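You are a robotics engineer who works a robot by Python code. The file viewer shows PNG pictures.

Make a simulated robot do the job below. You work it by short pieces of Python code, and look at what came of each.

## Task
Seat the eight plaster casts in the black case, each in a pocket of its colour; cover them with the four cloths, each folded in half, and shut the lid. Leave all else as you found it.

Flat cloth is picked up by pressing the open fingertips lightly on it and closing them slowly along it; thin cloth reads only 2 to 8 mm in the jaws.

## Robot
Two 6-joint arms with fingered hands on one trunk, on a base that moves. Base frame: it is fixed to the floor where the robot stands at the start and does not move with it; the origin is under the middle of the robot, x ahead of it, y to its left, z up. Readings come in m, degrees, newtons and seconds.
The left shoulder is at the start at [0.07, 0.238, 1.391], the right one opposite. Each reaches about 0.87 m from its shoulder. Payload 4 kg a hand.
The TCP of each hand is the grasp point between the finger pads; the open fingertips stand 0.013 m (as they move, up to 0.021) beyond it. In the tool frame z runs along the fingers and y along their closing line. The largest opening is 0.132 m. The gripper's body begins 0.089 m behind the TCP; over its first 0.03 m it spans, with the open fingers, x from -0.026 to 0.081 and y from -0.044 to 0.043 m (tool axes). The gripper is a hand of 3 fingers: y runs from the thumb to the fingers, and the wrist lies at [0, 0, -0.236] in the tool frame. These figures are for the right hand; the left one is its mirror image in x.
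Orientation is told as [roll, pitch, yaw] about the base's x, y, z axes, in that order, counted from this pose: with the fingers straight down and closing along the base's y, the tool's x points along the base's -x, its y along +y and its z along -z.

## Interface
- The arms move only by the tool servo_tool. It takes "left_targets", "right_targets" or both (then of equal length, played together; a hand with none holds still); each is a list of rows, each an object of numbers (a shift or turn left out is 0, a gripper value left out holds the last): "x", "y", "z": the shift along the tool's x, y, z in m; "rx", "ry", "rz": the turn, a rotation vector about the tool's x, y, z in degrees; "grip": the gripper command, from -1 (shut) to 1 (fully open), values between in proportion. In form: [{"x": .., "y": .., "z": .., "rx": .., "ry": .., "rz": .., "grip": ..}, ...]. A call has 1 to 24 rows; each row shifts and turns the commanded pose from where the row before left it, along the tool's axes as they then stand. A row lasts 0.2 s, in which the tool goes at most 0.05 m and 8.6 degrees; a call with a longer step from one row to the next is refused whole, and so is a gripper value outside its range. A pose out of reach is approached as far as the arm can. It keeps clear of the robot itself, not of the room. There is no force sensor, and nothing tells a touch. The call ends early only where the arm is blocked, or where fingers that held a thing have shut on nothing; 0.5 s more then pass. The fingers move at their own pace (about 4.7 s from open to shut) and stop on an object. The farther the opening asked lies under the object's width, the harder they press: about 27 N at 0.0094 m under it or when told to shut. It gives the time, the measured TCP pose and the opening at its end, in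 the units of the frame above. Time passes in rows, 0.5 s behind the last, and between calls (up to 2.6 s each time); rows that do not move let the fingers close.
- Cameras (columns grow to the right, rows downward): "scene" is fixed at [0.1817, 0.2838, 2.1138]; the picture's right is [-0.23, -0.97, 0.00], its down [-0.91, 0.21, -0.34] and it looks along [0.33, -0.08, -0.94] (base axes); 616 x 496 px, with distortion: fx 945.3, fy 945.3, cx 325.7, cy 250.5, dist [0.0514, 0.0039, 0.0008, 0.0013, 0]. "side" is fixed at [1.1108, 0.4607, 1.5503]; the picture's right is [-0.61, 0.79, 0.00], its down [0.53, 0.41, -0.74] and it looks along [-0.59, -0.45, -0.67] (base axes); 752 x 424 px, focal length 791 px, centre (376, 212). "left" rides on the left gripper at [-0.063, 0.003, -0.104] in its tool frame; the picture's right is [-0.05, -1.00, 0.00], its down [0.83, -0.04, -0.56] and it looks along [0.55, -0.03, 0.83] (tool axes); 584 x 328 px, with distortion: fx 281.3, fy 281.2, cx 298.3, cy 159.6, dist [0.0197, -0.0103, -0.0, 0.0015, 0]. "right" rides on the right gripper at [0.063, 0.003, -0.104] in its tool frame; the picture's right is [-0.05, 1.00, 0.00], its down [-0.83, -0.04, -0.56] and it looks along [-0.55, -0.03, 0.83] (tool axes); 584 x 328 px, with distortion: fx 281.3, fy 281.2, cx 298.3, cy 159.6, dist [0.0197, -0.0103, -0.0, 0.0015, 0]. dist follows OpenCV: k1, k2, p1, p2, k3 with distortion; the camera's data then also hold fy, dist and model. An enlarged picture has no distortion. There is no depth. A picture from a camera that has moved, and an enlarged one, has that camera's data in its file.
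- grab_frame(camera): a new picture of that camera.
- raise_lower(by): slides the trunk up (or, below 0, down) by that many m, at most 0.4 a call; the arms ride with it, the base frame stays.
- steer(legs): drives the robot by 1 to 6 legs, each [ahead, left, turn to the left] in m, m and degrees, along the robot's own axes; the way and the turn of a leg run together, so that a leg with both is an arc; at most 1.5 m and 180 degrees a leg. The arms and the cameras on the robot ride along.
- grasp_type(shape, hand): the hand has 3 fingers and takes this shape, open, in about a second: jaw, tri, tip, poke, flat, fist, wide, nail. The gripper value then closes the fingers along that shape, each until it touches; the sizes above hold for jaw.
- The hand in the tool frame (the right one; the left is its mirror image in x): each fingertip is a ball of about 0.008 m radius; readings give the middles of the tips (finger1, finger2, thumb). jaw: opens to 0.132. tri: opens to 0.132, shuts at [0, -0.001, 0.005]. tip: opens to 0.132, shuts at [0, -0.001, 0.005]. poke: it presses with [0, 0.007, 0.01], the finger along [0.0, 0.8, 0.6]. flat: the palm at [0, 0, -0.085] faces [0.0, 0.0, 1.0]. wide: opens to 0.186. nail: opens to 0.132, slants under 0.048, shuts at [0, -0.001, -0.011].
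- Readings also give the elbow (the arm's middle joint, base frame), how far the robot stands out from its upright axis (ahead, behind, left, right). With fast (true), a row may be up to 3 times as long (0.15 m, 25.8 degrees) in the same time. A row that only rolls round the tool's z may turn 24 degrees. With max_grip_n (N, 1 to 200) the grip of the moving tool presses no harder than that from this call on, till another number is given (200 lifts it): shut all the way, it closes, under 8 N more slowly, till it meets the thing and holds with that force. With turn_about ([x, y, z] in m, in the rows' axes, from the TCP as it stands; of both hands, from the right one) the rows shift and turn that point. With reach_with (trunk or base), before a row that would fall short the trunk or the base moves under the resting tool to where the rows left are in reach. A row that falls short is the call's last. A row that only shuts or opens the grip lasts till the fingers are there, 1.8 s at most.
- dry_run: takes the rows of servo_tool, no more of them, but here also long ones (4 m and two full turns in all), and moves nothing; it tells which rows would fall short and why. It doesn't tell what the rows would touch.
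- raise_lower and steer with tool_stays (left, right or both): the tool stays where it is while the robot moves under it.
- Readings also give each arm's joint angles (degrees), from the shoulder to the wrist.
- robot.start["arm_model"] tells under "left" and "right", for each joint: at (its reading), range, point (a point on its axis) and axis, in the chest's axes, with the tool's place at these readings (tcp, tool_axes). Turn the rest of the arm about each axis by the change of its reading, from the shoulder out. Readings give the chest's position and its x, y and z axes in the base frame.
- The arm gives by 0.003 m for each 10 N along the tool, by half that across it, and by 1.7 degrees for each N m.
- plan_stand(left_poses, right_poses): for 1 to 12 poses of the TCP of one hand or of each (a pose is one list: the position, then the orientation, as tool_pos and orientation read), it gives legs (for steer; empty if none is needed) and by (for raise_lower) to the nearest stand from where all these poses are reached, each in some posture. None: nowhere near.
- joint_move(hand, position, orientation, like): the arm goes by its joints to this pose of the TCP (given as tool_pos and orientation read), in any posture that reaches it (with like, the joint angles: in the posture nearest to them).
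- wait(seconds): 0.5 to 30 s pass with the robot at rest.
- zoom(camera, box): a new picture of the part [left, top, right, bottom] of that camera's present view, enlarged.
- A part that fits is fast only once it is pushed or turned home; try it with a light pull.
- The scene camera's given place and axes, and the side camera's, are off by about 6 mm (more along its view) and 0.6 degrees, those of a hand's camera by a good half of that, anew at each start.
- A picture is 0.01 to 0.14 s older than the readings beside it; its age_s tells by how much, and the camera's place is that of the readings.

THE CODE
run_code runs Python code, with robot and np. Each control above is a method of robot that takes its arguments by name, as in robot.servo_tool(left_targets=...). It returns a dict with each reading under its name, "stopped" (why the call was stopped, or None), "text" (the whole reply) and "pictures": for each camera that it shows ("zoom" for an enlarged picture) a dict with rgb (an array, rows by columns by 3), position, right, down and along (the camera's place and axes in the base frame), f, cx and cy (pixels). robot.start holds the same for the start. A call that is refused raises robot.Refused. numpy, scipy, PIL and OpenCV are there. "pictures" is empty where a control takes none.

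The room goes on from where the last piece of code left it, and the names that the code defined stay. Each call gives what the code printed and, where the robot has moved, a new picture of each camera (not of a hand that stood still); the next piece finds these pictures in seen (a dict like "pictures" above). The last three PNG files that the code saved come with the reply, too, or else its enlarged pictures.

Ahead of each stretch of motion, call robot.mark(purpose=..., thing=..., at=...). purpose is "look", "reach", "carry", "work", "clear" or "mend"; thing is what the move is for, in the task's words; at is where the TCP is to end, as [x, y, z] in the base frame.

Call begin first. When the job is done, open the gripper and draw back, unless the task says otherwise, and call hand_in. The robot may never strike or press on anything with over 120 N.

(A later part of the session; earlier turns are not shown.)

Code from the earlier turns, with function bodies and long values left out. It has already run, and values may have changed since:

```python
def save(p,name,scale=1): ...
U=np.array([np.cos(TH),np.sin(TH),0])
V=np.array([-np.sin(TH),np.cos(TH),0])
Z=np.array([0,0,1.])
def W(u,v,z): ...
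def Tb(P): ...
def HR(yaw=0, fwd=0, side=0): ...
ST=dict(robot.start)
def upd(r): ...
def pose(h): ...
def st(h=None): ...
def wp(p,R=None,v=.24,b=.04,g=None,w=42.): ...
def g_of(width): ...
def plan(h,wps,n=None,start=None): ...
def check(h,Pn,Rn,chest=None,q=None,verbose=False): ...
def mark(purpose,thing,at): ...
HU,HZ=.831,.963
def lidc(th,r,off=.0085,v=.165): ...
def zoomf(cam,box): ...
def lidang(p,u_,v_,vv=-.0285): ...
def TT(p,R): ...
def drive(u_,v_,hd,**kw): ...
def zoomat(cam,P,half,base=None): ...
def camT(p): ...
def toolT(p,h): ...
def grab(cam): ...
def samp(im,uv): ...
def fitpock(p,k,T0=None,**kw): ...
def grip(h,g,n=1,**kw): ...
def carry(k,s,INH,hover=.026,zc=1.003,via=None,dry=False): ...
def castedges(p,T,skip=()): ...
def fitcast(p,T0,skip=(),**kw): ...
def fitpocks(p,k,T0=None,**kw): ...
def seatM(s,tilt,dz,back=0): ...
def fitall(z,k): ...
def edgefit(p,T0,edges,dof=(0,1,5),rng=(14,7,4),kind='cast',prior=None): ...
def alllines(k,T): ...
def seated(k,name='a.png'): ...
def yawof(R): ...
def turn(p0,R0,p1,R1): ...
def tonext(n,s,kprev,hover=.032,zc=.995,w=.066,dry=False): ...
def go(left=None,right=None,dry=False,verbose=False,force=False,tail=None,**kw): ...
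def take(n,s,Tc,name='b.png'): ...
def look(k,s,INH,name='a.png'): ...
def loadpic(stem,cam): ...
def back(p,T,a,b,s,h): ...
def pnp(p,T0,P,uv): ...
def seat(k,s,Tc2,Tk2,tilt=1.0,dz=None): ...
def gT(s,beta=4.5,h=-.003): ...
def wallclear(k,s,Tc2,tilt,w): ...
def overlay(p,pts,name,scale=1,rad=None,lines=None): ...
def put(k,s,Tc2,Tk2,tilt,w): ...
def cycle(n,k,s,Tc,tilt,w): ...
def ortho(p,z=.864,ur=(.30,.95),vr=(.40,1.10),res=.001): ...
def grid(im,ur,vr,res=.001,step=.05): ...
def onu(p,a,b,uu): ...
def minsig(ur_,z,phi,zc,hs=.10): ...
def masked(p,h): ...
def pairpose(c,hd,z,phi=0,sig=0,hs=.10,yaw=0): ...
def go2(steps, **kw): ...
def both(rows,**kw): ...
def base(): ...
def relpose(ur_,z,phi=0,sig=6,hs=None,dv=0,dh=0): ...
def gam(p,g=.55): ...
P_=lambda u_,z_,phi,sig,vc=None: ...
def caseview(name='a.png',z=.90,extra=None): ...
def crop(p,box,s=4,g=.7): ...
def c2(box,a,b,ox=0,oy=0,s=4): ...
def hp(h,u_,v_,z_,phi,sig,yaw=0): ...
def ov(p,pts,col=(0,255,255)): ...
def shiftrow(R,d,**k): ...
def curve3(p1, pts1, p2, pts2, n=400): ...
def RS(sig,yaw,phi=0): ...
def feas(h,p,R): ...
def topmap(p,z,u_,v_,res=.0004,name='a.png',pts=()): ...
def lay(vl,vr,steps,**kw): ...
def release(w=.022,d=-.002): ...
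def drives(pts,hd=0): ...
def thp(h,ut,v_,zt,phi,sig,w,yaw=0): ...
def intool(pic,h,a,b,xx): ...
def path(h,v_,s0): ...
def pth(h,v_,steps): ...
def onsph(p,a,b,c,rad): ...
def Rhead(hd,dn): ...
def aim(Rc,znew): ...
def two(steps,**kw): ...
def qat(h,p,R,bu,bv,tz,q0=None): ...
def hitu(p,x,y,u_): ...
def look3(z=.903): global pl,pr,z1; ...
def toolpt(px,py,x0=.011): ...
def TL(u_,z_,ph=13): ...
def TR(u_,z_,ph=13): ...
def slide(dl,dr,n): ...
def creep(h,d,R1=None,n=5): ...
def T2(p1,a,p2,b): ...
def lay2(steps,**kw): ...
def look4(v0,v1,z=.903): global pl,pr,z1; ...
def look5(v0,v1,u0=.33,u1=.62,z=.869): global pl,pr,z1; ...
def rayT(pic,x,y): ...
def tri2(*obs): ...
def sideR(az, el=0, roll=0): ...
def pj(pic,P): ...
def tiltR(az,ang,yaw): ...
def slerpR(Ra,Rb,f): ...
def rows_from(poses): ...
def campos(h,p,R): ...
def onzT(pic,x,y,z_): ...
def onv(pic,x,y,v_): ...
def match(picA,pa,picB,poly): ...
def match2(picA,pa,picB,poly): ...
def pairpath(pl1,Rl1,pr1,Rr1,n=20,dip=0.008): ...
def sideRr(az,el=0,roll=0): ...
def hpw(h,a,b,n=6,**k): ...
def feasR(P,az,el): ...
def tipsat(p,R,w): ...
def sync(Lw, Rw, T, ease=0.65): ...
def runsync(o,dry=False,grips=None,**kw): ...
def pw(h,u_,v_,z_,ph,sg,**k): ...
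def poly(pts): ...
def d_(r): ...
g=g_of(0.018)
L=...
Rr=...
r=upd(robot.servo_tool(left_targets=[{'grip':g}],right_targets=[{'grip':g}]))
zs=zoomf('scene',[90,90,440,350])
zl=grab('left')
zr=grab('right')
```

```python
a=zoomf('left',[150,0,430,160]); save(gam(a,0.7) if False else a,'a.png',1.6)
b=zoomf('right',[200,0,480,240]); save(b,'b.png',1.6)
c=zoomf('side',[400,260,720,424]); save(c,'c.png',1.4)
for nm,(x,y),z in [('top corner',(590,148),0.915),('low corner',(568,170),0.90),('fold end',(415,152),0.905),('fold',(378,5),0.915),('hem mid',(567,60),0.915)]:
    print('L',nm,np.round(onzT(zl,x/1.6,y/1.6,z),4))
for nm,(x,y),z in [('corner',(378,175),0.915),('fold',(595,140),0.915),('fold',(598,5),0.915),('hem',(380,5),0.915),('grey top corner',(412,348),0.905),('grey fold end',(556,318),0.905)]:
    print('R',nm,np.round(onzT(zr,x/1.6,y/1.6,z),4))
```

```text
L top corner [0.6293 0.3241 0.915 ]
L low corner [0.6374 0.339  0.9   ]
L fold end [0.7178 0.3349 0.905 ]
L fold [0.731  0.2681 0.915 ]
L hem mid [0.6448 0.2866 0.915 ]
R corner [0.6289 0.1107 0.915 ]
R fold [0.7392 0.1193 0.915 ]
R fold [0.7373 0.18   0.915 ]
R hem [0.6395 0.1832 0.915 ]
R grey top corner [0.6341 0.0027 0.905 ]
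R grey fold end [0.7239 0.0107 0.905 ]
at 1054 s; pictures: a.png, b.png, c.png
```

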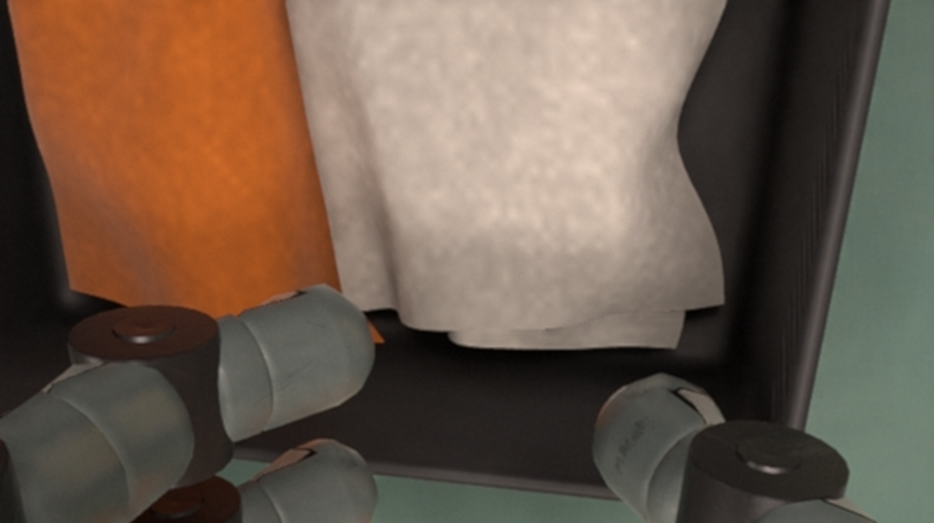

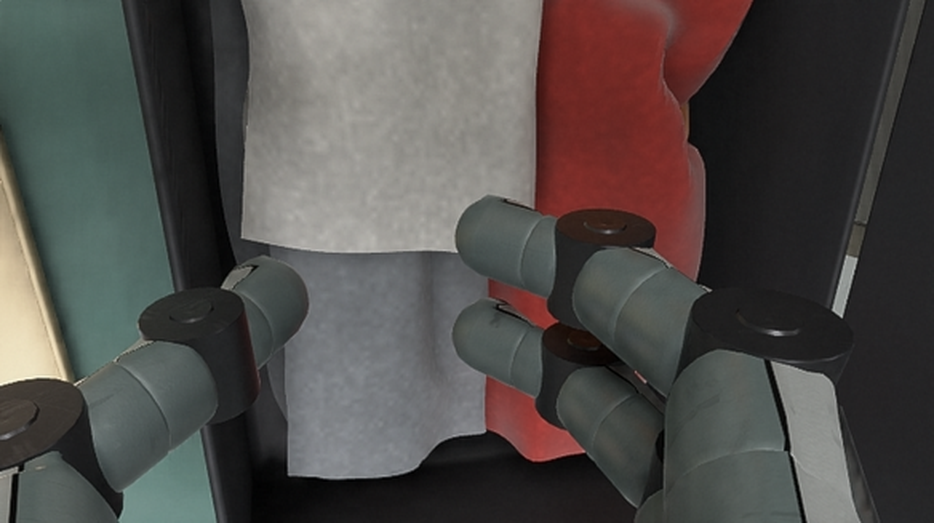

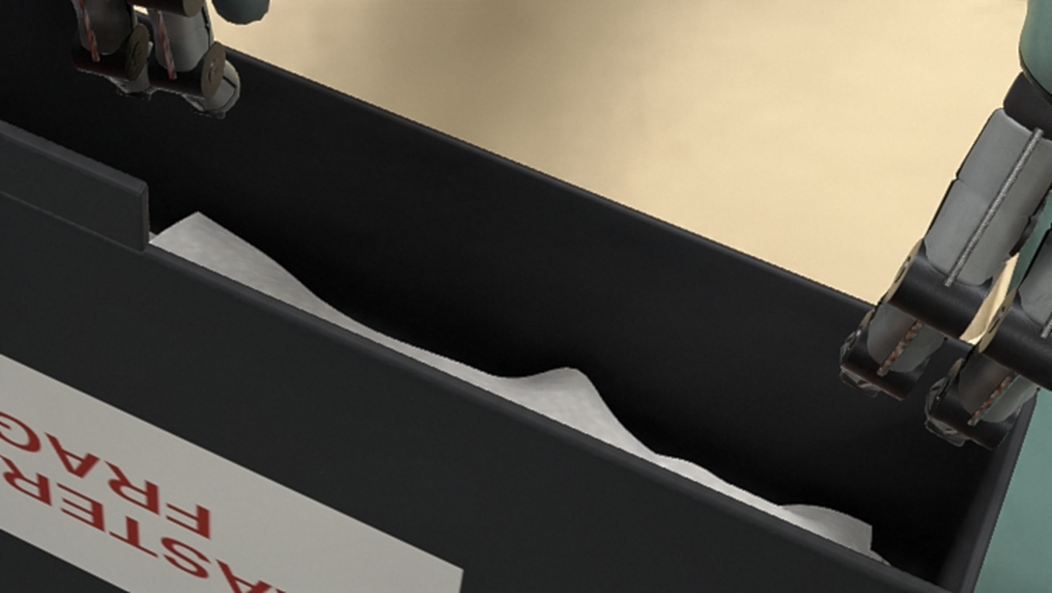

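```python
import inspect
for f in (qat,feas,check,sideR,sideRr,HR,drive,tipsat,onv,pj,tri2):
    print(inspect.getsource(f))
p,R=pose('right')
def ray(pic,x,y):
    d=np.array(pic['along'])+np.array(pic['right'])*(x-pic['cx'])/pic['f']+np.array(pic['down'])*(y-pic['cy'])/pic['f']
    return np.array(pic['position']),d
def toolpt(pic,x,y,xt):
    o,d=ray(pic,x,y);o=R.T@(o-p);d=R.T@d
    return (o+d*(xt-o[0])/d[0]).round(4)
for nm,(x,y),xt in [('f tip',(566,175),.012),('f dist',(645,168),.022),('f mid',(765,235),.023),('t tip',(398,220),0),('t dist',(343,230),.010),('t mid',(203,310),.011)]:
    print(nm,toolpt(zr,x/1.6,y/1.6,xt))
sd=grab('side');print(lidang(sd,164,196))
sc=zoomf('scene',[0,100,220,300]);save(sc,'a.png',1.4)
```

```text
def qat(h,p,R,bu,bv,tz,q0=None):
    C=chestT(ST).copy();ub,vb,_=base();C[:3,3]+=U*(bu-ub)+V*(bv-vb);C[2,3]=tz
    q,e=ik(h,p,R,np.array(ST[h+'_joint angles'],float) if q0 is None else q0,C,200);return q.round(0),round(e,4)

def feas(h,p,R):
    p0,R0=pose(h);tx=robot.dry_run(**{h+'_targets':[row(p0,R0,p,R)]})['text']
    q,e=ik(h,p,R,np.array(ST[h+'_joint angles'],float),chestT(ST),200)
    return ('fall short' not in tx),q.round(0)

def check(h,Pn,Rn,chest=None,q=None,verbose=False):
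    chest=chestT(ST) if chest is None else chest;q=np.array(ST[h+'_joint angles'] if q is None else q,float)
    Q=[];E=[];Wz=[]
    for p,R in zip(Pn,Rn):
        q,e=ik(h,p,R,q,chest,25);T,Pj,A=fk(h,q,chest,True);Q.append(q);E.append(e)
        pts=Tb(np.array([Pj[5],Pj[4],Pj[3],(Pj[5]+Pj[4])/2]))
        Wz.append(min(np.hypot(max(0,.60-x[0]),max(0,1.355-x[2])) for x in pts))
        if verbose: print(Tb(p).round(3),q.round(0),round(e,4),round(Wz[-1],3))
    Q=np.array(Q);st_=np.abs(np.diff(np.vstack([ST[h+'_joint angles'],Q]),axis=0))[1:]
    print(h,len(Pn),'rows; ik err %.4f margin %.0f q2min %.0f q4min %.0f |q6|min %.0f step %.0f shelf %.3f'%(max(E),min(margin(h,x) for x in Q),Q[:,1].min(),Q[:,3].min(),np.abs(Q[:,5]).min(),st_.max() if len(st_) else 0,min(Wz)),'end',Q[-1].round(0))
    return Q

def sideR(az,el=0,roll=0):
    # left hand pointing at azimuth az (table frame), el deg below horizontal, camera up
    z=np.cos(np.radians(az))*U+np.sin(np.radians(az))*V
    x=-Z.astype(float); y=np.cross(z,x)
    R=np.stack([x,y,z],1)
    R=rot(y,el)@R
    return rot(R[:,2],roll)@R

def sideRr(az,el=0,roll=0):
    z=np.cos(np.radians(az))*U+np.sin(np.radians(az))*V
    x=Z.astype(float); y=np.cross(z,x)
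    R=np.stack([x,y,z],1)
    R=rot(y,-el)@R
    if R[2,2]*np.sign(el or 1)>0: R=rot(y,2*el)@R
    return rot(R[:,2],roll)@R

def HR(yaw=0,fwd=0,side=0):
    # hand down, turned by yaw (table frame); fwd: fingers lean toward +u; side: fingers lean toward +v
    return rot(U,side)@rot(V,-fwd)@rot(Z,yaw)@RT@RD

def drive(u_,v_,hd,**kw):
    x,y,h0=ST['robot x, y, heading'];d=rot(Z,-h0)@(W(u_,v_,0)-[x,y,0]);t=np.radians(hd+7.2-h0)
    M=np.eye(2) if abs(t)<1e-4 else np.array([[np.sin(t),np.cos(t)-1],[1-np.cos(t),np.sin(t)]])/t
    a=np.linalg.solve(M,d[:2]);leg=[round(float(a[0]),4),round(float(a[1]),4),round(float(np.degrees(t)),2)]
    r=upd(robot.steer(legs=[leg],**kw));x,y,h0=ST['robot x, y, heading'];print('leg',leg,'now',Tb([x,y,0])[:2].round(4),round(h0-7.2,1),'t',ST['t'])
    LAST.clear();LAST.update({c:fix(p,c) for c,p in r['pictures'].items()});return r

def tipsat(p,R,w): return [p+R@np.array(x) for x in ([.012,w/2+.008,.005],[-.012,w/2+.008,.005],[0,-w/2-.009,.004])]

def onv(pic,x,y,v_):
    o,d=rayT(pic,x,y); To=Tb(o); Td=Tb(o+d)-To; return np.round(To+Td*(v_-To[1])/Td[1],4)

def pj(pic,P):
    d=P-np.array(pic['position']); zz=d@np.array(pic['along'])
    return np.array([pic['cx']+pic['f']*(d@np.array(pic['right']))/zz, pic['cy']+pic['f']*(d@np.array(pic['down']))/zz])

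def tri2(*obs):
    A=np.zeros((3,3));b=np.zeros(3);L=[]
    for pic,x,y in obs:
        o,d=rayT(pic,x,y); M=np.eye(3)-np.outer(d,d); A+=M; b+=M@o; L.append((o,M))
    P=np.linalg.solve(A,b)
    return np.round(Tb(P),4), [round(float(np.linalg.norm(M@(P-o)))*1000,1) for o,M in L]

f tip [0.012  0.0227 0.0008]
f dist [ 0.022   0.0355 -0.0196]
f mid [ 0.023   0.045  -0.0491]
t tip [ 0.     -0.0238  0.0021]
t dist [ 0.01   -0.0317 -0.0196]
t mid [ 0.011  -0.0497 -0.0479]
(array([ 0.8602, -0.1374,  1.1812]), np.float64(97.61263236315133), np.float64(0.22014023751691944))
at 1054 s; pictures: a.png
```

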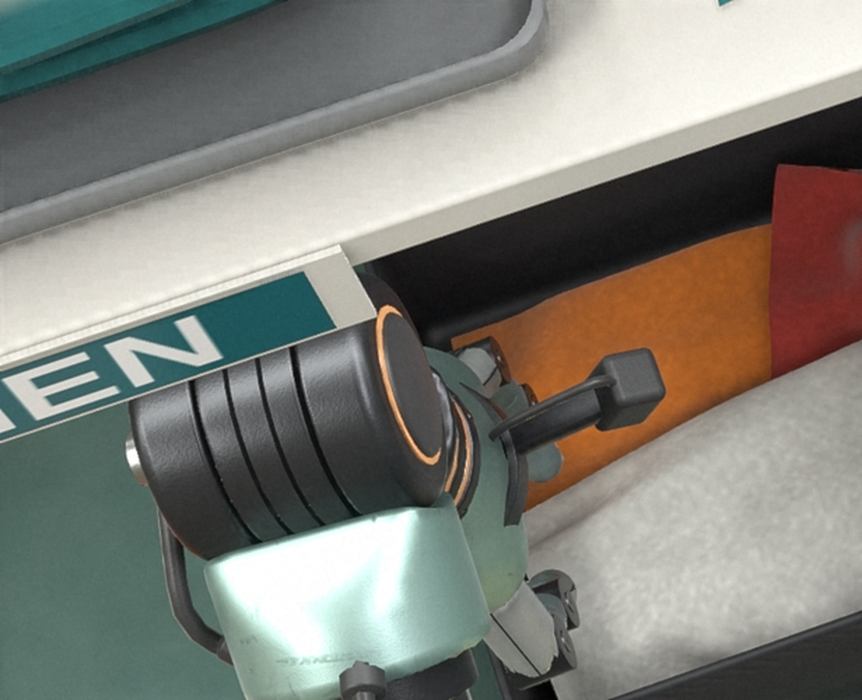

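```python
def onu(pic,x,y,u_):
    o,d=rayT(pic,x,y); To=Tb(o); Td=Tb(o+d)-To; return np.round(To+Td*(u_-To[0])/Td[0],4)
print('sign top',onu(sc,341/1.4,246/1.4,.598),'bottom',onu(sc,375/1.4,318/1.4,.598),'shelf under',onu(sc,600/1.4,185/1.4,.60),'shelf top',onu(sc,600/1.4,150/1.4,.60))
def lidang(p,x,y,vv=-.0285):
    a=onv(p,x,y,vv);return a,round(float(np.degrees(np.arctan2(a[2]-HZ,HU-a[0]))),1),round(float(np.hypot(a[2]-HZ,HU-a[0])),4)
print(lidang(sd,164,196))
def digit(w):
    f=lambda a,b,c:np.interp(w,[0,.03,.06,.132],[a,b,c,c+ (c-b)*2.4])
    return np.array([[w/2+.008,.005,.008],[f(.024,.034,.045),f(-.016,-.019,-.020),.0095],[f(.040,.047,.053),f(-.044,-.049,-.051),.0115],[.03,-.095,.012]])
def handpts(p,R,w):
    D=digit(w);out={}
    S=np.vstack([D[i]+(D[i+1]-D[i])*t for i in range(3) for t in np.linspace(0,1,7)])
    for nm,x,s in (('f1',.012,1),('f2',-.012,1),('th',0,-1)):
        P=np.stack([np.full(len(S),x),s*S[:,0],S[:,1]],1)
        out[nm]=(Tb(p+P@R.T),S[:,2])
    return out
def boxd(Q,lo,hi):
    d=np.maximum(lo-Q,Q-hi);return np.linalg.norm(np.maximum(d,0),axis=1)+np.minimum(d.max(1),0)
def lidq(P,th):
    t=np.radians(th);du=P[:,0]-HU;dz=P[:,2]-HZ
    return np.stack([-du*np.cos(t)+dz*np.sin(t),P[:,1],du*np.sin(t)+dz*np.cos(t)],1)
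def clear(p,R,w,th):
    o={}
    for nm,(P,r) in handpts(p,R,w).items():
        o[nm]=round(float((boxd(lidq(P,th),np.array([0,-.0285,-.001]),np.array([.219,.36,.003]))-r).min())*1000,1)
    P=np.vstack([x[0] for x in handpts(p,R,w).values()]);r=np.concatenate([x[1] for x in handpts(p,R,w).values()])
    o['case']=round(float(min((boxd(P,np.array([.612,.3555,.86]),np.array([.831,.36,.962]))-r).min(),(boxd(P,np.array([.612,-.0285,.86]),np.array([.617,.36,.962]))-r).min()))*1000,1)
    return o
def cageR(az,el,th):
    t=np.radians(th);n=np.sin(t)*U+np.cos(t)*Z
    z=np.cos(np.radians(el))*(np.cos(np.radians(az))*U+np.sin(np.radians(az))*V)-np.sin(np.radians(el))*Z
    y=n-(n@z)*z;y/=np.linalg.norm(y);return np.stack([np.cross(y,z),y,z],1)
def lidp(th,r,v,nn=0.001): return lidc(th,r,-nn,v)
for az in (-45,-50,-55,-60):
  for el in (5,15):
    R_=cageR(az,el,100);p_=lidp(100,.185,.333,.003)
    print(az,el,feas('left',p_,R_),Tb(p_-R_[:,2]*.236).round(3),clear(p_,R_,.05,100),clear(p_,R_,.024,100))
```

```text
sign top [0.598  0.3254 1.3927] bottom [0.598  0.3268 1.3512] shelf under [0.6    0.2628 1.3759] shelf top [0.6    0.2599 1.3929]
(array([ 0.8706, -0.0285,  1.1812]), 100.3, 0.2218)
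-45 5 (True, array([ 58.,   5.,   0.,  35.,  84., -50.,  17.])) [0.7   0.499 1.165] {'f1': 11.5, 'f2': 12.1, 'th': 7.7, 'case': 163.4} {'f1': 2.3, 'f2': 2.8, 'th': -1.4, 'case': 162.6}
-45 15 (True, array([ 60.,   5.,   0.,  38.,  67., -53.,  22.])) [0.705 0.494 1.206] {'f1': 12.3, 'f2': 9.9, 'th': 7.4, 'case': 172.6} {'f1': 3.0, 'f2': 1.2, 'th': -1.7, 'case': 169.8}
-50 5 (True, array([ 71.,   6.,   0.,   9.,  93., -55.,   1.])) [0.715 0.513 1.165] {'f1': 13.6, 'f2': 14.0, 'th': 10.0, 'case': 164.7} {'f1': 4.6, 'f2': 4.8, 'th': 0.0, 'case': 163.7}
-50 15 (True, array([ 69.,   6.,   0.,  22.,  74., -56.,  11.])) [0.72  0.508 1.206] {'f1': 14.2, 'f2': 12.2, 'th': 9.6, 'case': 172.4} {'f1': 4.9, 'f2': 3.5, 'th': -0.2, 'case': 169.7}
-55 5 (False, array([ 74.,   7.,   0.,   5.,  93., -61.,  -2.])) [0.731 0.526 1.165] {'f1': 15.9, 'f2': 16.0, 'th': 12.0, 'case': 165.9} {'f1': 7.0, 'f2': 7.0, 'th': 1.4, 'case': 164.7}
-55 15 (False, array([ 81.,   6.,   0.,  -2.,  80., -59.,  -3.])) [0.735 0.52  1.206] {'f1': 16.2, 'f2': 14.5, 'th': 11.7, 'case': 172.3} {'f1': 7.0, 'f2': 5.9, 'th': 1.2, 'case': 169.6}
-60 5 (False, array([ 76.,   7.,   0.,   0.,  92., -66.,  -4.])) [0.749 0.537 1.165] {'f1': 18.2, 'f2': 18.2, 'th': 13.9, 'case': 167.0} {'f1': 9.3, 'f2': 9.3, 'th': 2.7, 'case': 165.6}
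-60 15 (False, array([ 83.,   7.,   0.,  -6.,  79., -64.,  -4.])) [0.752 0.53  1.206] {'f1': 18.2, 'f2': 16.8, 'th': 13.6, 'case': 172.1} {'f1': 9.0, 'f2': 8.4, 'th': 2.5, 'case': 169.5}
at 1054 s; pictures: scene, side
```

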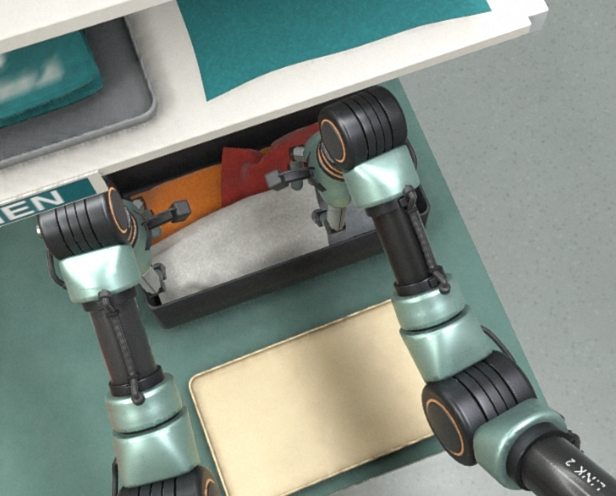

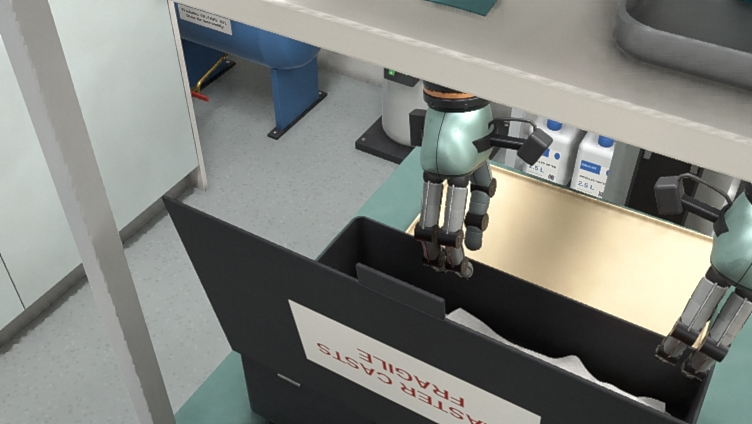

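```python
pL,RL0=pose('left')
Rg=cageR(-45,15,100.3); pg=lidp(100.3,.185,.333,.001)
print(Tb(pg),clear(pg,Rg,.055,100.3))
L=[wp(W(.715,.375,1.055),slerpR(RL0,Rg,.35),v=.22,b=.04,g=g_of(.055)),
   wp(W(.795,.405,1.115),slerpR(RL0,Rg,.8),v=.22,b=.04),
   wp(pg+V*.062-U*.006,Rg,v=.16,b=.02)]
Rr=[pw('right',.60,.07,1.025,20,8,v=.2,b=.04,g=1.),pw('right',.505,.0,1.0,36,4,v=.2)]
rows,Pn,Rn=plan('left',L)
for p_,R_ in zip(Pn,Rn):
    print(Tb(p_).round(3),'wrist',Tb(p_-R_[:,2]*.236).round(3),'cam',Tb(p_+R_@[-.063,0,-.104]).round(3),clear(p_,R_,.055,100.3))
go(left=L,right=Rr,dry=True,verbose=True)
```

```text
[0.8651 0.333  1.1448] {'f1': 12.5, 'f2': 10.0, 'th': 11.1, 'case': 172.8}
[0.672 0.334 1.024] wrist [0.629 0.38  1.251] cam [0.652 0.292 1.136] {'f1': 123.1, 'f2': 124.2, 'th': 190.0, 'case': 46.6}
[0.684 0.345 1.033] wrist [0.632 0.412 1.253] cam [0.663 0.315 1.148] {'f1': 113.2, 'f2': 113.6, 'th': 178.9, 'case': 52.7}
[0.699 0.36  1.044] wrist [0.635 0.449 1.252] cam [0.676 0.342 1.162] {'f1': 101.8, 'f2': 100.5, 'th': 164.8, 'case': 61.9}
[0.716 0.372 1.056] wrist [0.638 0.482 1.25 ] cam [0.69  0.367 1.175] {'f1': 91.8, 'f2': 87.1, 'th': 149.6, 'case': 74.1}
[0.734 0.382 1.069] wrist [0.642 0.509 1.245] cam [0.704 0.39  1.187] {'f1': 82.6, 'f2': 75.0, 'th': 133.2, 'case': 88.4}
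[0.754 0.389 1.084] wrist [0.647 0.531 1.24 ] cam [0.718 0.41  1.198] {'f1': 74.3, 'f2': 64.7, 'th': 115.8, 'case': 104.4}
[0.773 0.397 1.099] wrist [0.652 0.549 1.232] cam [0.732 0.429 1.208] {'f1': 68.7, 'f2': 58.2, 'th': 98.2, 'case': 121.0}
[0.796 0.401 1.114] wrist [0.661 0.56  1.223] cam [0.749 0.444 1.217] {'f1': 62.9, 'f2': 53.2, 'th': 77.5, 'case': 138.1}
[0.824 0.4   1.128] wrist [0.676 0.563 1.215] cam [0.771 0.452 1.225] {'f1': 56.4, 'f2': 48.7, 'th': 51.8, 'case': 154.7}
[0.849 0.397 1.14 ] wrist [0.691 0.558 1.209] cam [0.791 0.454 1.231] {'f1': 53.5, 'f2': 48.2, 'th': 27.6, 'case': 167.9}
[0.859 0.395 1.145] wrist [0.698 0.556 1.206] cam [0.799 0.454 1.233] {'f1': 54.3, 'f2': 50.0, 'th': 17.9, 'case': 173.4}
[0.672 0.334 1.024] [  45.   -9.    0.   75.    4. -108.    8.] 0.0 0.104
[0.684 0.345 1.033] [  45.   -5.    0.   75.   13. -106.   12.] 0.0 0.102
[0.699 0.36  1.044] [  46.    0.    0.   75.   23. -102.   17.] 0.0 0.102
[0.716 0.372 1.056] [ 46.   4.   0.  73.  32. -97.  21.] 0.0 0.105
[0.734 0.382 1.069] [ 47.   8.   0.  71.  40. -91.  23.] 0.0 0.109
[0.754 0.389 1.084] [ 48.  10.   0.  67.  47. -85.  26.] 0.0 0.115
[0.773 0.397 1.099] [ 49.  12.   0.  64.  54. -79.  27.] 0.0 0.123
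[0.796 0.401 1.114] [ 50.  13.   0.  59.  59. -72.  27.] 0.0 0.131
[0.824 0.4   1.128] [ 54.  12.   0.  51.  65. -66.  25.] 0.0 0.14
[0.849 0.397 1.14 ] [ 58.  11.   0.  42.  69. -60.  22.] 0.0 0.146
[0.859 0.395 1.145] [ 60.  11.   0.  38.  72. -58.  19.] 0.0 0.149
left 11 rows; ik err 0.0000 margin 7 q2min -9 q4min 38 |q6|min 58 step 10 shelf 0.102 end [ 60.  11.   0.  38.  72. -58.  19.]
[0.657 0.114 1.02 ] [  42.  -14.    0.   78.   -1. -109.    7.] 0.0 0.107
[0.645 0.105 1.021] [  39.  -14.    0.   84.   -3. -110.    5.] 0.0 0.107
[0.628 0.092 1.023] [  34.  -14.    0.   93.   -4. -111.    3.] 0.0 0.113
[0.61  0.077 1.023] [  29.  -14.    0.  101.   -6. -111.    0.] 0.0 0.128
[0.591 0.063 1.021] [  24.  -14.    0.  108.   -6. -111.   -2.] 0.0 0.15
[0.572 0.05  1.018] [  19.  -13.    0.  115.   -7. -109.   -3.] 0.0 0.176
[0.554 0.036 1.013] [  14.  -12.    0.  121.   -6. -107.   -5.] 0.0 0.205
[0.536 0.023 1.008] [   8.  -10.    0.  127.   -4. -104.   -5.] 0.0 0.235
[0.52  0.011 1.004] [   3.   -8.    0.  131.   -2. -100.   -4.] 0.0 0.261
[0.509 0.003 1.001] [ -1.  -6.   0. 134.  -0. -98.  -4.] 0.0 0.278
[0.505 0.    1.   ] [ -2.  -5.   0. 135.   0. -96.  -3.] 0.0 0.286
right 11 rows; ik err 0.0000 margin 4 q2min -14 q4min 78 |q6|min 96 step 8 shelf 0.107 end [ -2.  -5.   0. 135.   0. -96.  -3.]
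right hand would fall short: row 4, 5, 6, 7, 8, 9, 10, 11 (row 4: the arm would meet the robot's body; short by 0.009 m and 1.0 degrees; another posture of the arm reaches the last pose; with reach_with the robot looks for a place from which the rows are in reach)
left fingertips at the last pose, as now bent (base frame): [[0.823, 0.512, 1.156], [0.819, 0.516, 1.133], [0.791, 0.477, 1.144]]
right fingertips at the last pose, as now bent (base frame): [[0.521, 0.078, 1.009], [0.525, 0.054, 1.008], [0.484, 0.061, 0.982]]
at 1054 s; pictures: scene, side
```

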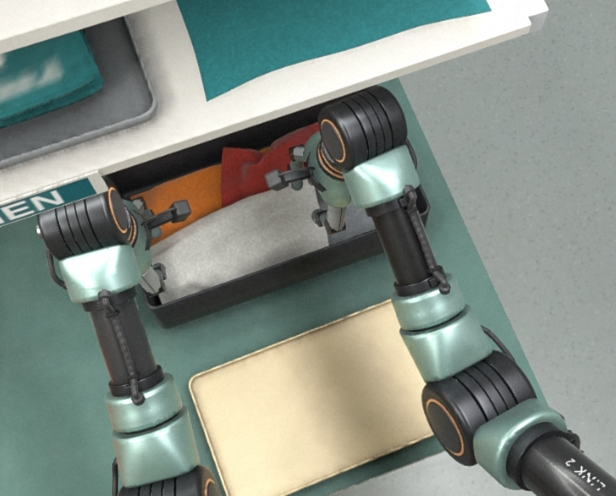

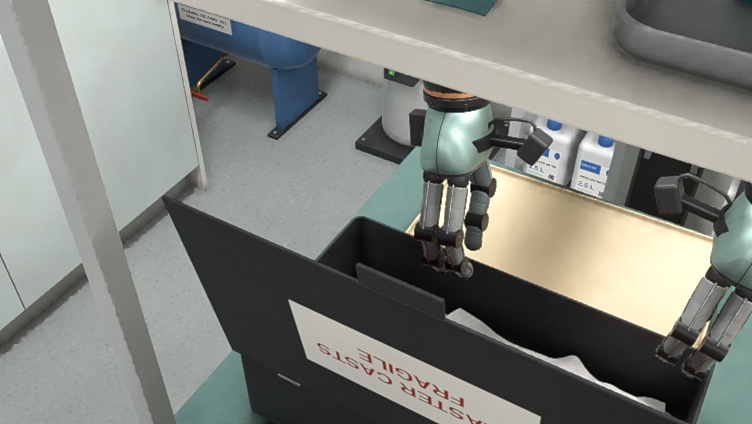

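```python
Rr=[pw('right',.635,.03,1.028,15,8,v=.22,b=.05,g=1.),pw('right',.535,-.085,1.02,28,4,v=.22)]
go(left=L,right=Rr,dry=True,verbose=False)
rows,Pn,Rn=plan('right',Rr,11)
print(np.round([Tb(x) for x in Pn],3))
```

```text
left 11 rows; ik err 0.0000 margin 7 q2min -9 q4min 38 |q6|min 58 step 10 shelf 0.102 end [ 60.  11.   0.  38.  72. -58.  19.]
right 11 rows; ik err 0.0000 margin 1 q2min -13 q4min 77 |q6|min 102 step 7 shelf 0.103 end [  10.   27.    0.  124.   30. -102.   16.]
every row is in reach
left fingertips at the last pose, as now bent (base frame): [[0.823, 0.512, 1.156], [0.819, 0.516, 1.133], [0.791, 0.477, 1.144]]
right fingertips at the last pose, as now bent (base frame): [[0.562, -0.003, 1.026], [0.566, -0.026, 1.024], [0.522, -0.02, 1.004]]
[[ 0.66   0.11   1.02 ]
 [ 0.655  0.093  1.022]
 [ 0.647  0.068  1.024]
 [ 0.636  0.041  1.026]
 [ 0.621  0.017  1.026]
 [ 0.604 -0.006  1.026]
 [ 0.585 -0.027  1.024]
 [ 0.566 -0.049  1.023]
 [ 0.55  -0.068  1.021]
 [ 0.539 -0.08   1.02 ]
 [ 0.535 -0.085  1.02 ]]
at 1054 s; pictures: scene, side
```

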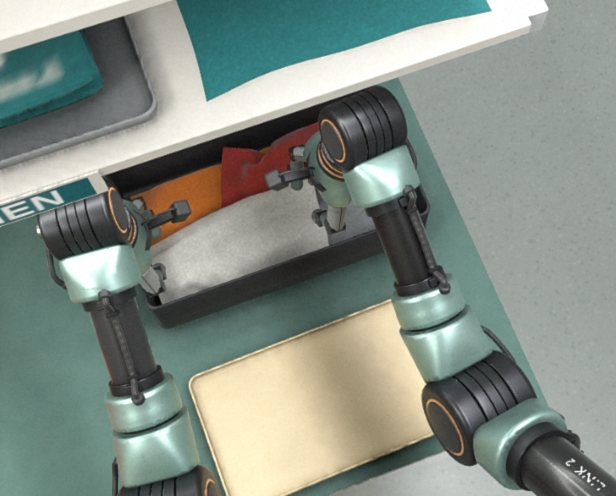

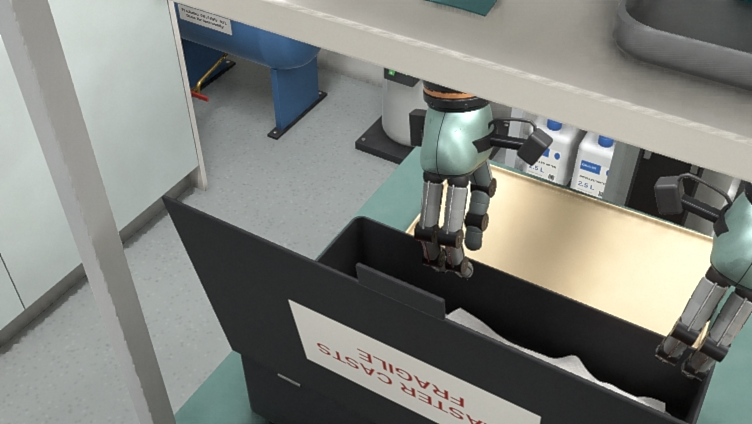

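```python
Rr=[pw('right',.638,.03,1.026,19,8,v=.22,b=.05,g=1.),pw('right',.54,-.085,1.015,32,4,v=.22)]
mark('reach','lid of the black case',L[-1]['p'])
go(left=L,right=Rr)
st()
zs=zoomf('scene',[90,70,450,350]); save(zs,'a.png',1.6)
zl=grab('left'); save(zl,'b.png',1.6)
```

```text
left 11 rows; ik err 0.0000 margin 7 q2min -9 q4min 38 |q6|min 58 step 10 shelf 0.102 end [ 60.  11.   0.  38.  72. -58.  19.]
right 11 rows; ik err 0.0000 margin 5 q2min -13 q4min 77 |q6|min 96 step 7 shelf 0.106 end [  7.  27.   0. 125.  29. -96.  16.]
left at [0.8597 0.3938 1.1454] err mm [ 0.7 -1.2  0.6] w 0.0551 t 1057.0
right at [ 0.5404 -0.0859  1.0136] err mm [ 0.4 -0.9 -1.4] w 0.1317 t 1057.0
left T [0.8597 0.3938 1.1454] ori [3.6, -75.0, -41.2] w 0.0551 q [58.7, 10.5, 0.0, 40.9, 70.8, -57.7, 21.2]
right T [ 0.5404 -0.0859  1.0136] ori [31.9, 3.6, -80.4] w 0.1317 q [6.3, 29.1, 0.0, 125.6, 30.3, -94.8, 16.7]
t 1057.0 base [-0.0005, 0.2159, 7.1] chest [0.0029, 0.2155, 1.3217]
at 1057 s; pictures: scene, right, left, side, a.png, b.png
```

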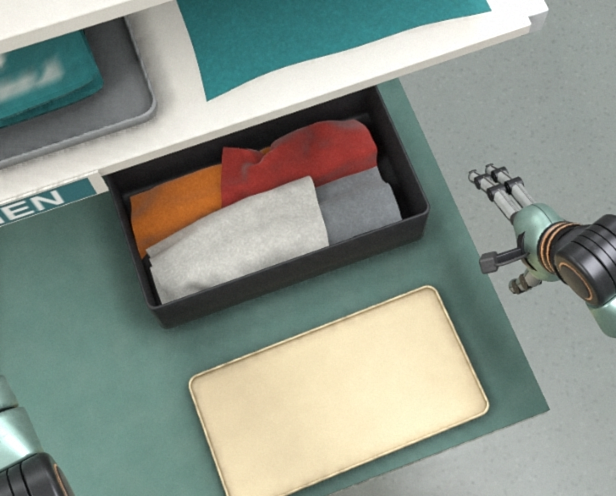

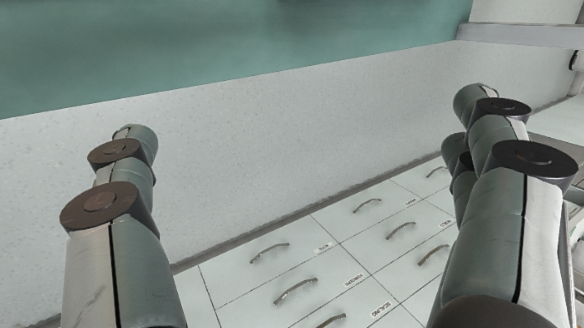

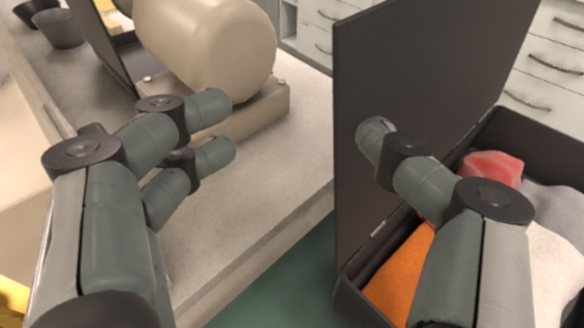

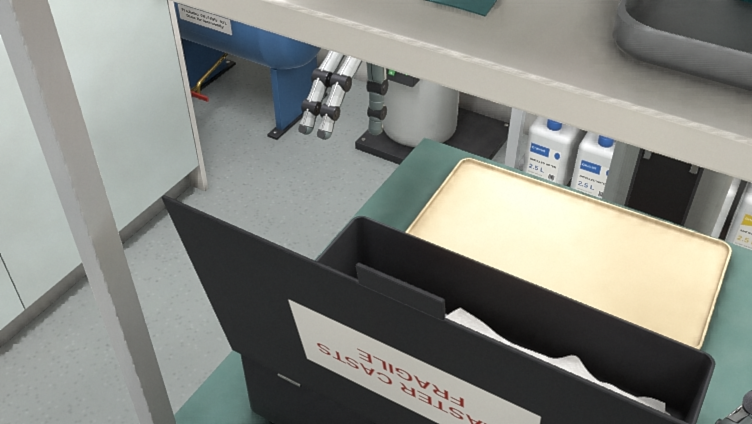

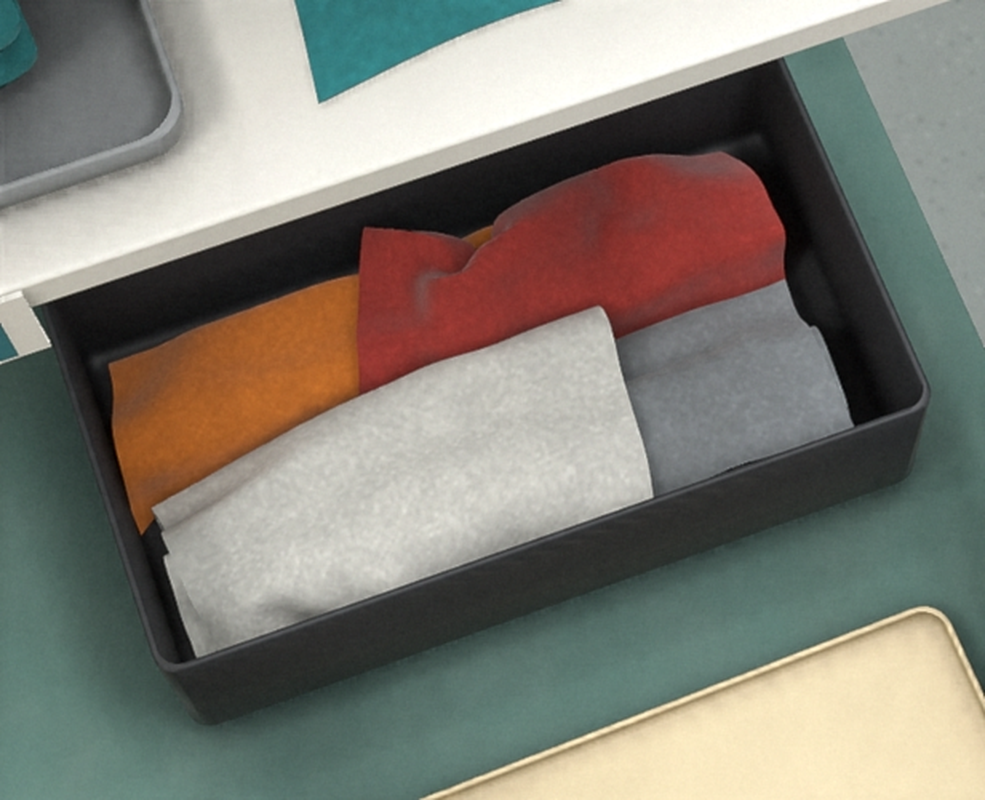

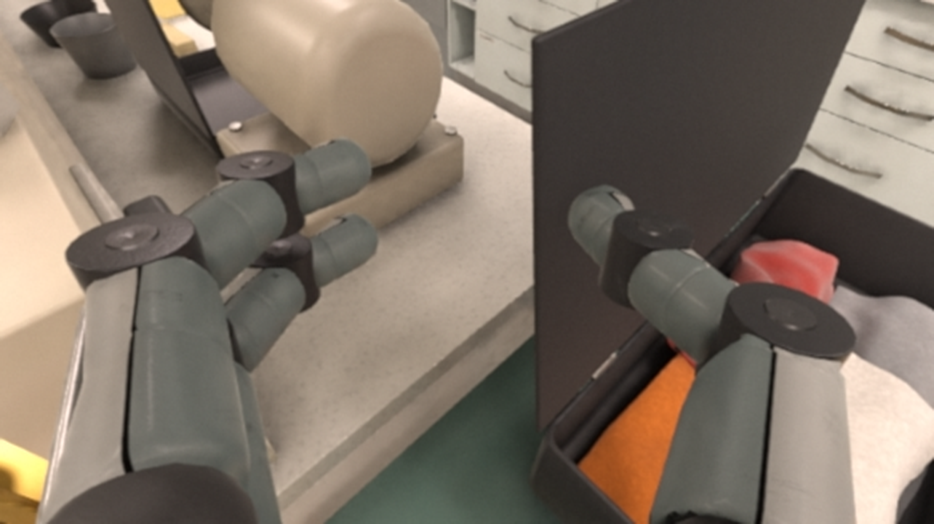

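```python
print('top corner',lidang(zl,533/1.6,38/1.6,.36),'low',lidang(zl,538/1.6,420/1.6,.36))
for r_ in (.219,.1,.0): print(r_,(pj(zl,lidp(100.3,r_,.36,.001))*1.6).round(0))
# look for any bit of a cast showing
big=zoomf('scene',[120,180,220,320]);save(big,'a.png',1.2)
def elth(th): return np.interp(th,[0,12,60,100.3],[26,26,19,15])
def azth(th): return np.interp(th,[0,30,80,100.3],[-58,-58,-50,-45])
for th in (100.3,90,80,70,60,50,40,30,20,15,12,10,8):
    R_=cageR(azth(th),elth(th),th)
    for w in (.028,.02):
        p_=lidp(th,.19,.335,.001)
        print(th,w,Tb(p_).round(3),clear(p_,R_,w,th),end=' | ')
    print(feas('left',p_,R_),Tb(p_-R_[:,2]*.236).round(3))
```

```text
top corner (array([0.8739, 0.36  , 1.1825]), 101.1, 0.2237) low (array([0.8377, 0.36  , 0.9831]), 108.4, 0.0212)
0.219 [539.  57.]
0.1 [540. 334.]
0.0 [541. 440.]
100.3 0.028 [0.866 0.335 1.15 ] {'f1': 3.1, 'f2': 1.2, 'th': 1.7, 'case': 174.7} | 100.3 0.02 [0.866 0.335 1.15 ] {'f1': 0.5, 'f2': -1.2, 'th': -1.1, 'case': 174.0} | (True, array([ 60.,   5.,   0.,  39.,  66., -54.,  23.])) [0.705 0.496 1.211]
90 0.028 [0.832 0.335 1.153] {'f1': 5.3, 'f2': 2.4, 'th': 3.5, 'case': 176.9} | 90 0.02 [0.832 0.335 1.153] {'f1': 2.7, 'f2': 0.3, 'th': 0.5, 'case': 175.8} | (True, array([ 53.,   6.,   0.,  54.,  63., -60.,  17.])) [0.679 0.502 1.218]
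80 0.028 [0.799 0.335 1.15 ] {'f1': 7.9, 'f2': 5.1, 'th': 5.5, 'case': 172.2} | 80 0.02 [0.799 0.335 1.15 ] {'f1': 5.3, 'f2': 3.1, 'th': 2.2, 'case': 172.7} | (True, array([ 47.,   7.,   0.,  65.,  63., -65.,  10.])) [0.654 0.508 1.219]
70 0.028 [0.767 0.335 1.142] {'f1': 10.5, 'f2': 9.3, 'th': 7.4, 'case': 158.4} | 70 0.02 [0.767 0.335 1.142] {'f1': 8.0, 'f2': 7.4, 'th': 3.8, 'case': 159.0} | (True, array([ 42.,   8.,   0.,  74.,  63., -68.,   4.])) [0.628 0.511 1.215]
60 0.028 [0.737 0.335 1.128] {'f1': 12.4, 'f2': 12.4, 'th': 9.1, 'case': 140.5} | 60 0.02 [0.737 0.335 1.128] {'f1': 8.6, 'f2': 8.6, 'th': 5.4, 'case': 141.3} | (True, array([ 37.,   9.,   0.,  81.,  64., -70.,  -3.])) [0.603 0.514 1.205]
50 0.028 [0.71  0.335 1.109] {'f1': 12.5, 'f2': 12.5, 'th': 10.7, 'case': 119.2} | 50 0.02 [0.71  0.335 1.109] {'f1': 8.6, 'f2': 8.6, 'th': 6.7, 'case': 120.1} | (True, array([ 32.,  10.,   0.,  86.,  64., -72., -10.])) [0.582 0.516 1.192]
40 0.028 [0.686 0.335 1.086] {'f1': 12.2, 'f2': 12.2, 'th': 11.8, 'case': 94.6} | 40 0.02 [0.686 0.335 1.086] {'f1': 8.2, 'f2': 8.2, 'th': 7.8, 'case': 95.6} | (True, array([ 28.,  11.,   0.,  89.,  65., -73., -19.])) [0.565 0.517 1.174]
30 0.028 [0.667 0.335 1.059] {'f1': 11.4, 'f2': 11.4, 'th': 12.4, 'case': 66.7} | 30 0.02 [0.667 0.335 1.059] {'f1': 7.4, 'f2': 7.4, 'th': 8.4, 'case': 68.1} | (True, array([ 24.,  12.,   0.,  90.,  66., -74., -28.])) [0.552 0.519 1.152]
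20 0.028 [0.653 0.335 1.029] {'f1': 10.3, 'f2': 10.3, 'th': 12.6, 'case': 36.3} | 20 0.02 [0.653 0.335 1.029] {'f1': 6.4, 'f2': 6.4, 'th': 8.7, 'case': 37.9} | (True, array([ 21.,  12.,   0.,  91.,  65., -73., -38.])) [0.539 0.517 1.128]
15 0.028 [0.648 0.335 1.013] {'f1': 9.6, 'f2': 9.6, 'th': 12.5, 'case': 20.4} | 15 0.02 [0.648 0.335 1.013] {'f1': 5.7, 'f2': 5.7, 'th': 8.7, 'case': 22.2} | (True, array([ 19.,  11.,   0.,  91.,  65., -72., -43.])) [0.535 0.516 1.115]
12 0.028 [0.645 0.335 1.003] {'f1': 9.1, 'f2': 9.1, 'th': 12.4, 'case': 10.8} | 12 0.02 [0.645 0.335 1.003] {'f1': 5.3, 'f2': 5.3, 'th': 8.6, 'case': 12.6} | (True, array([ 18.,  11.,   0.,  90.,  64., -72., -47.])) [0.533 0.515 1.107]
10 0.028 [0.644 0.335 0.997] {'f1': 8.9, 'f2': 8.9, 'th': 12.4, 'case': 4.1} | 10 0.02 [0.644 0.335 0.997] {'f1': 5.1, 'f2': 5.1, 'th': 8.6, 'case': 6.0} | (True, array([ 18.,  11.,   0.,  90.,  65., -71., -49.])) [0.532 0.515 1.1  ]
8 0.028 [0.643 0.335 0.99 ] {'f1': 8.6, 'f2': 8.6, 'th': 12.3, 'case': -2.5} | 8 0.02 [0.643 0.335 0.99 ] {'f1': 4.9, 'f2': 4.9, 'th': 8.6, 'case': -0.5} | (True, array([ 18.,  11.,   0.,  89.,  65., -71., -52.])) [0.531 0.515 1.094]
at 1057 s; pictures: scene, side, a.png
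```

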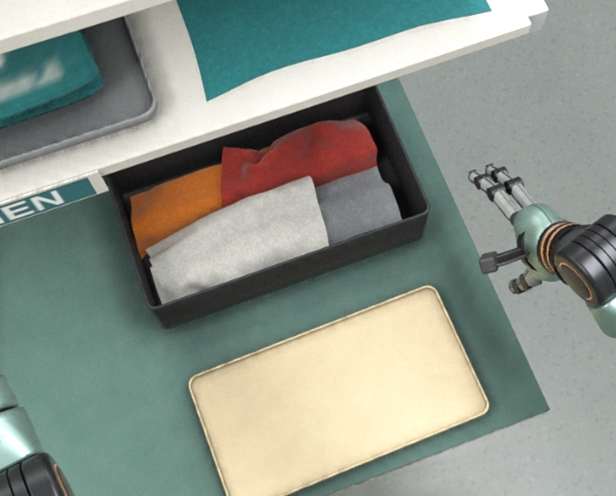

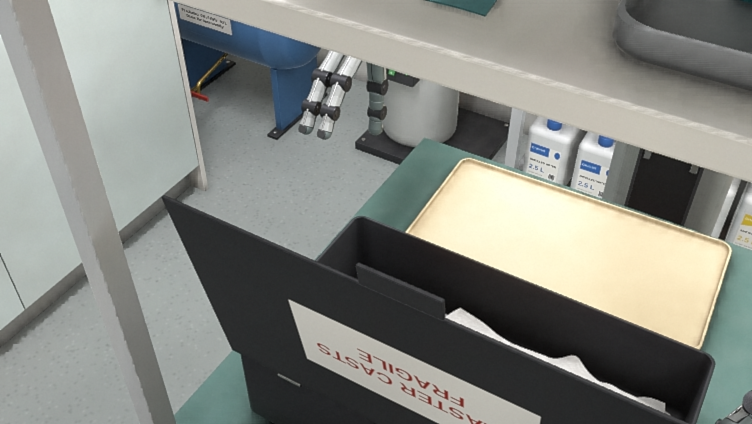

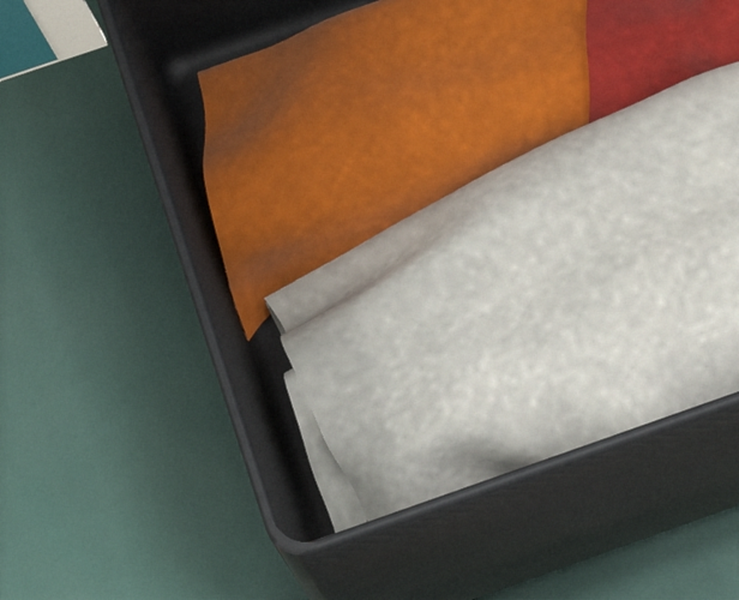

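```python
RG=.185
def cg(th,v_=.335,**k): return wp(lidp(th,RG,v_,.001),cageR(azth(th),elth(th),th),**k)
La=[wp(lidp(100.5,RG,.356,.001),Rg,v=.09,b=.01,g=g_of(.036)),cg(100,.334,v=.07,b=.006)]
for th in (93,85,77,69,61,53,45,37,29,22,17,12.5):
    gg={77:g_of(.028),61:g_of(.02),45:g_of(.014)}.get(th)
    La.append(cg(th,.334,v=float(np.interp(th,[12,30,45,77,93],[.05,.09,.12,.11,.06])),b=.012,g=gg))
rows,Pn,Rn=plan('left',La);w=.055;wt=w
for r_,p_,R_ in zip(rows,Pn,Rn):
    if 'grip' in r_: wt=(r_['grip']+1)*.066
    w=max(wt,w-.0056);T=Tb(p_);th=min(100.5,np.degrees(np.arctan2(T[2]-HZ,HU-T[0])))
    print(T.round(3),round(th,1),round(w,3),clear(p_,R_,w,th if T[1]<.34 else 100.5))
go(left=La,dry=True)
```

```text
[0.862 0.38  1.145] 99.6 0.049 {'f1': 38.6, 'f2': 34.4, 'th': 12.8, 'case': 173.8}
[0.865 0.363 1.145] 100.5 0.044 {'f1': 23.0, 'f2': 19.8, 'th': 8.3, 'case': 172.7}
[0.865 0.348 1.145] 100.5 0.038 {'f1': 12.4, 'f2': 10.1, 'th': 5.9, 'case': 171.0}
[0.863 0.335 1.145] 99.9 0.036 {'f1': 5.7, 'f2': 3.4, 'th': 5.6, 'case': 170.7}
[0.852 0.334 1.146] 96.7 0.036 {'f1': 5.6, 'f2': 2.8, 'th': 6.2, 'case': 171.4}
[0.841 0.334 1.147] 93.1 0.036 {'f1': 6.3, 'f2': 3.3, 'th': 6.9, 'case': 172.2}
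[0.825 0.334 1.147] 88.2 0.036 {'f1': 7.4, 'f2': 4.0, 'th': 8.0, 'case': 173.0}
[0.808 0.334 1.146] 82.7 0.03 {'f1': 6.7, 'f2': 3.6, 'th': 6.9, 'case': 169.4}
[0.787 0.334 1.142] 76.1 0.028 {'f1': 7.8, 'f2': 5.4, 'th': 7.3, 'case': 161.8}
[0.766 0.334 1.136] 69.4 0.022 {'f1': 8.0, 'f2': 6.8, 'th': 6.0, 'case': 152.3}
[0.746 0.334 1.127] 62.5 0.02 {'f1': 7.6, 'f2': 7.6, 'th': 6.0, 'case': 140.7}
[0.726 0.334 1.115] 55.4 0.02 {'f1': 7.7, 'f2': 7.6, 'th': 7.0, 'case': 127.0}
[0.708 0.334 1.101] 48.3 0.014 {'f1': 4.9, 'f2': 4.8, 'th': 5.2, 'case': 111.9}
[0.693 0.334 1.086] 41.8 0.014 {'f1': 4.4, 'f2': 4.3, 'th': 5.6, 'case': 96.3}
[0.681 0.334 1.071] 35.9 0.014 {'f1': 4.0, 'f2': 3.9, 'th': 6.1, 'case': 81.2}
[0.672 0.334 1.057] 30.6 0.014 {'f1': 3.5, 'f2': 3.4, 'th': 6.4, 'case': 67.0}
[0.665 0.334 1.044] 26.2 0.014 {'f1': 3.1, 'f2': 3.0, 'th': 6.6, 'case': 54.4}
[0.66  0.334 1.032] 22.0 0.014 {'f1': 2.7, 'f2': 2.6, 'th': 6.7, 'case': 42.2}
[0.656 0.334 1.021] 18.3 0.014 {'f1': 2.3, 'f2': 2.2, 'th': 6.8, 'case': 31.2}
[0.653 0.334 1.011] 15.2 0.014 {'f1': 1.9, 'f2': 1.8, 'th': 6.8, 'case': 21.5}
[0.651 0.334 1.004] 12.8 0.014 {'f1': 1.7, 'f2': 1.6, 'th': 6.8, 'case': 14.3}
left 21 rows; ik err 0.0000 margin 28 q2min 5 q4min 37 |q6|min 54 step 6 shelf 0.141 end [ 19.  11.   0.  89.  64. -72. -47.]
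every row is in reach
left fingertips at the last pose, as now bent (base frame): [[0.612, 0.394, 1.036], [0.629, 0.411, 1.031], [0.589, 0.418, 0.97]]
at 1057 s; pictures: scene, side
```

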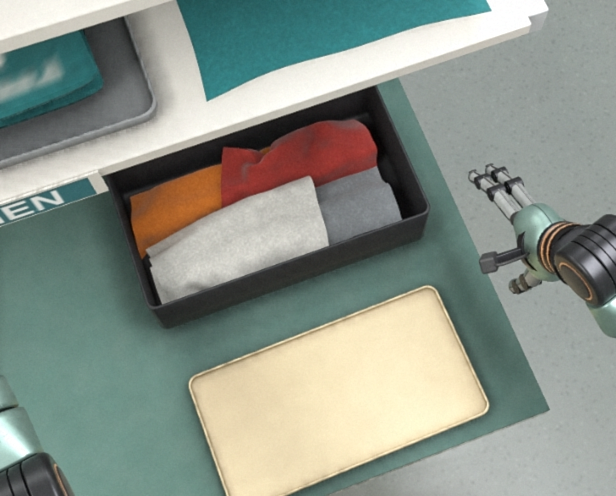

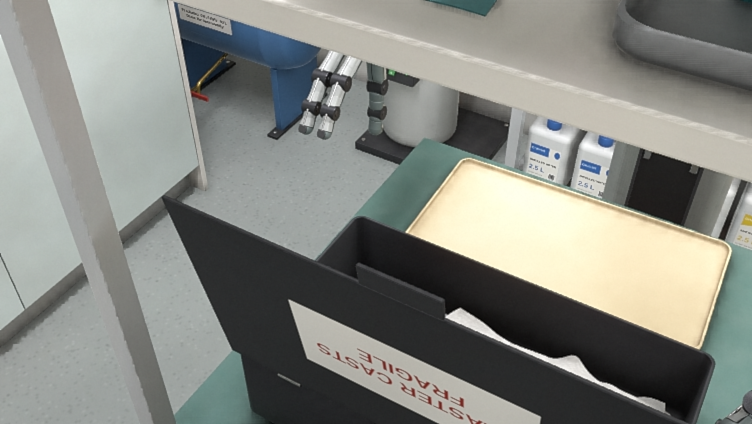

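```python
mark('work','lid of the black case: shut it',La[-1]['p'])
go(left=La)
st()
sd=grab('side'); zl=grab('left'); save(zl,'b.png',1.6)
zs=zoomf('scene',[70,70,450,370]); save(zs,'a.png',1.6)
```

```text
left 21 rows; ik err 0.0000 margin 28 q2min 5 q4min 37 |q6|min 54 step 6 shelf 0.141 end [ 19.  11.   0.  89.  64. -72. -47.]
left at [0.6495 0.3347 1.0045] err mm [-1.1  0.7  0.5] w 0.0129 t 1062.4
left T [0.6495 0.3347 1.0045] ori [63.8, -10.3, -136.1] w 0.0129 q [19.0, 10.9, 0.0, 90.0, 64.5, -72.0, -46.3]
right T [ 0.5402 -0.0861  1.0134] ori [31.9, 3.6, -80.4] w 0.1317 q [6.4, 29.0, 0.0, 125.5, 30.3, -94.8, 16.6]
t 1062.4 base [-0.0005, 0.2159, 7.1] chest [0.0021, 0.2152, 1.3217]
at 1062 s; pictures: scene, left, side, b.png, a.png
```

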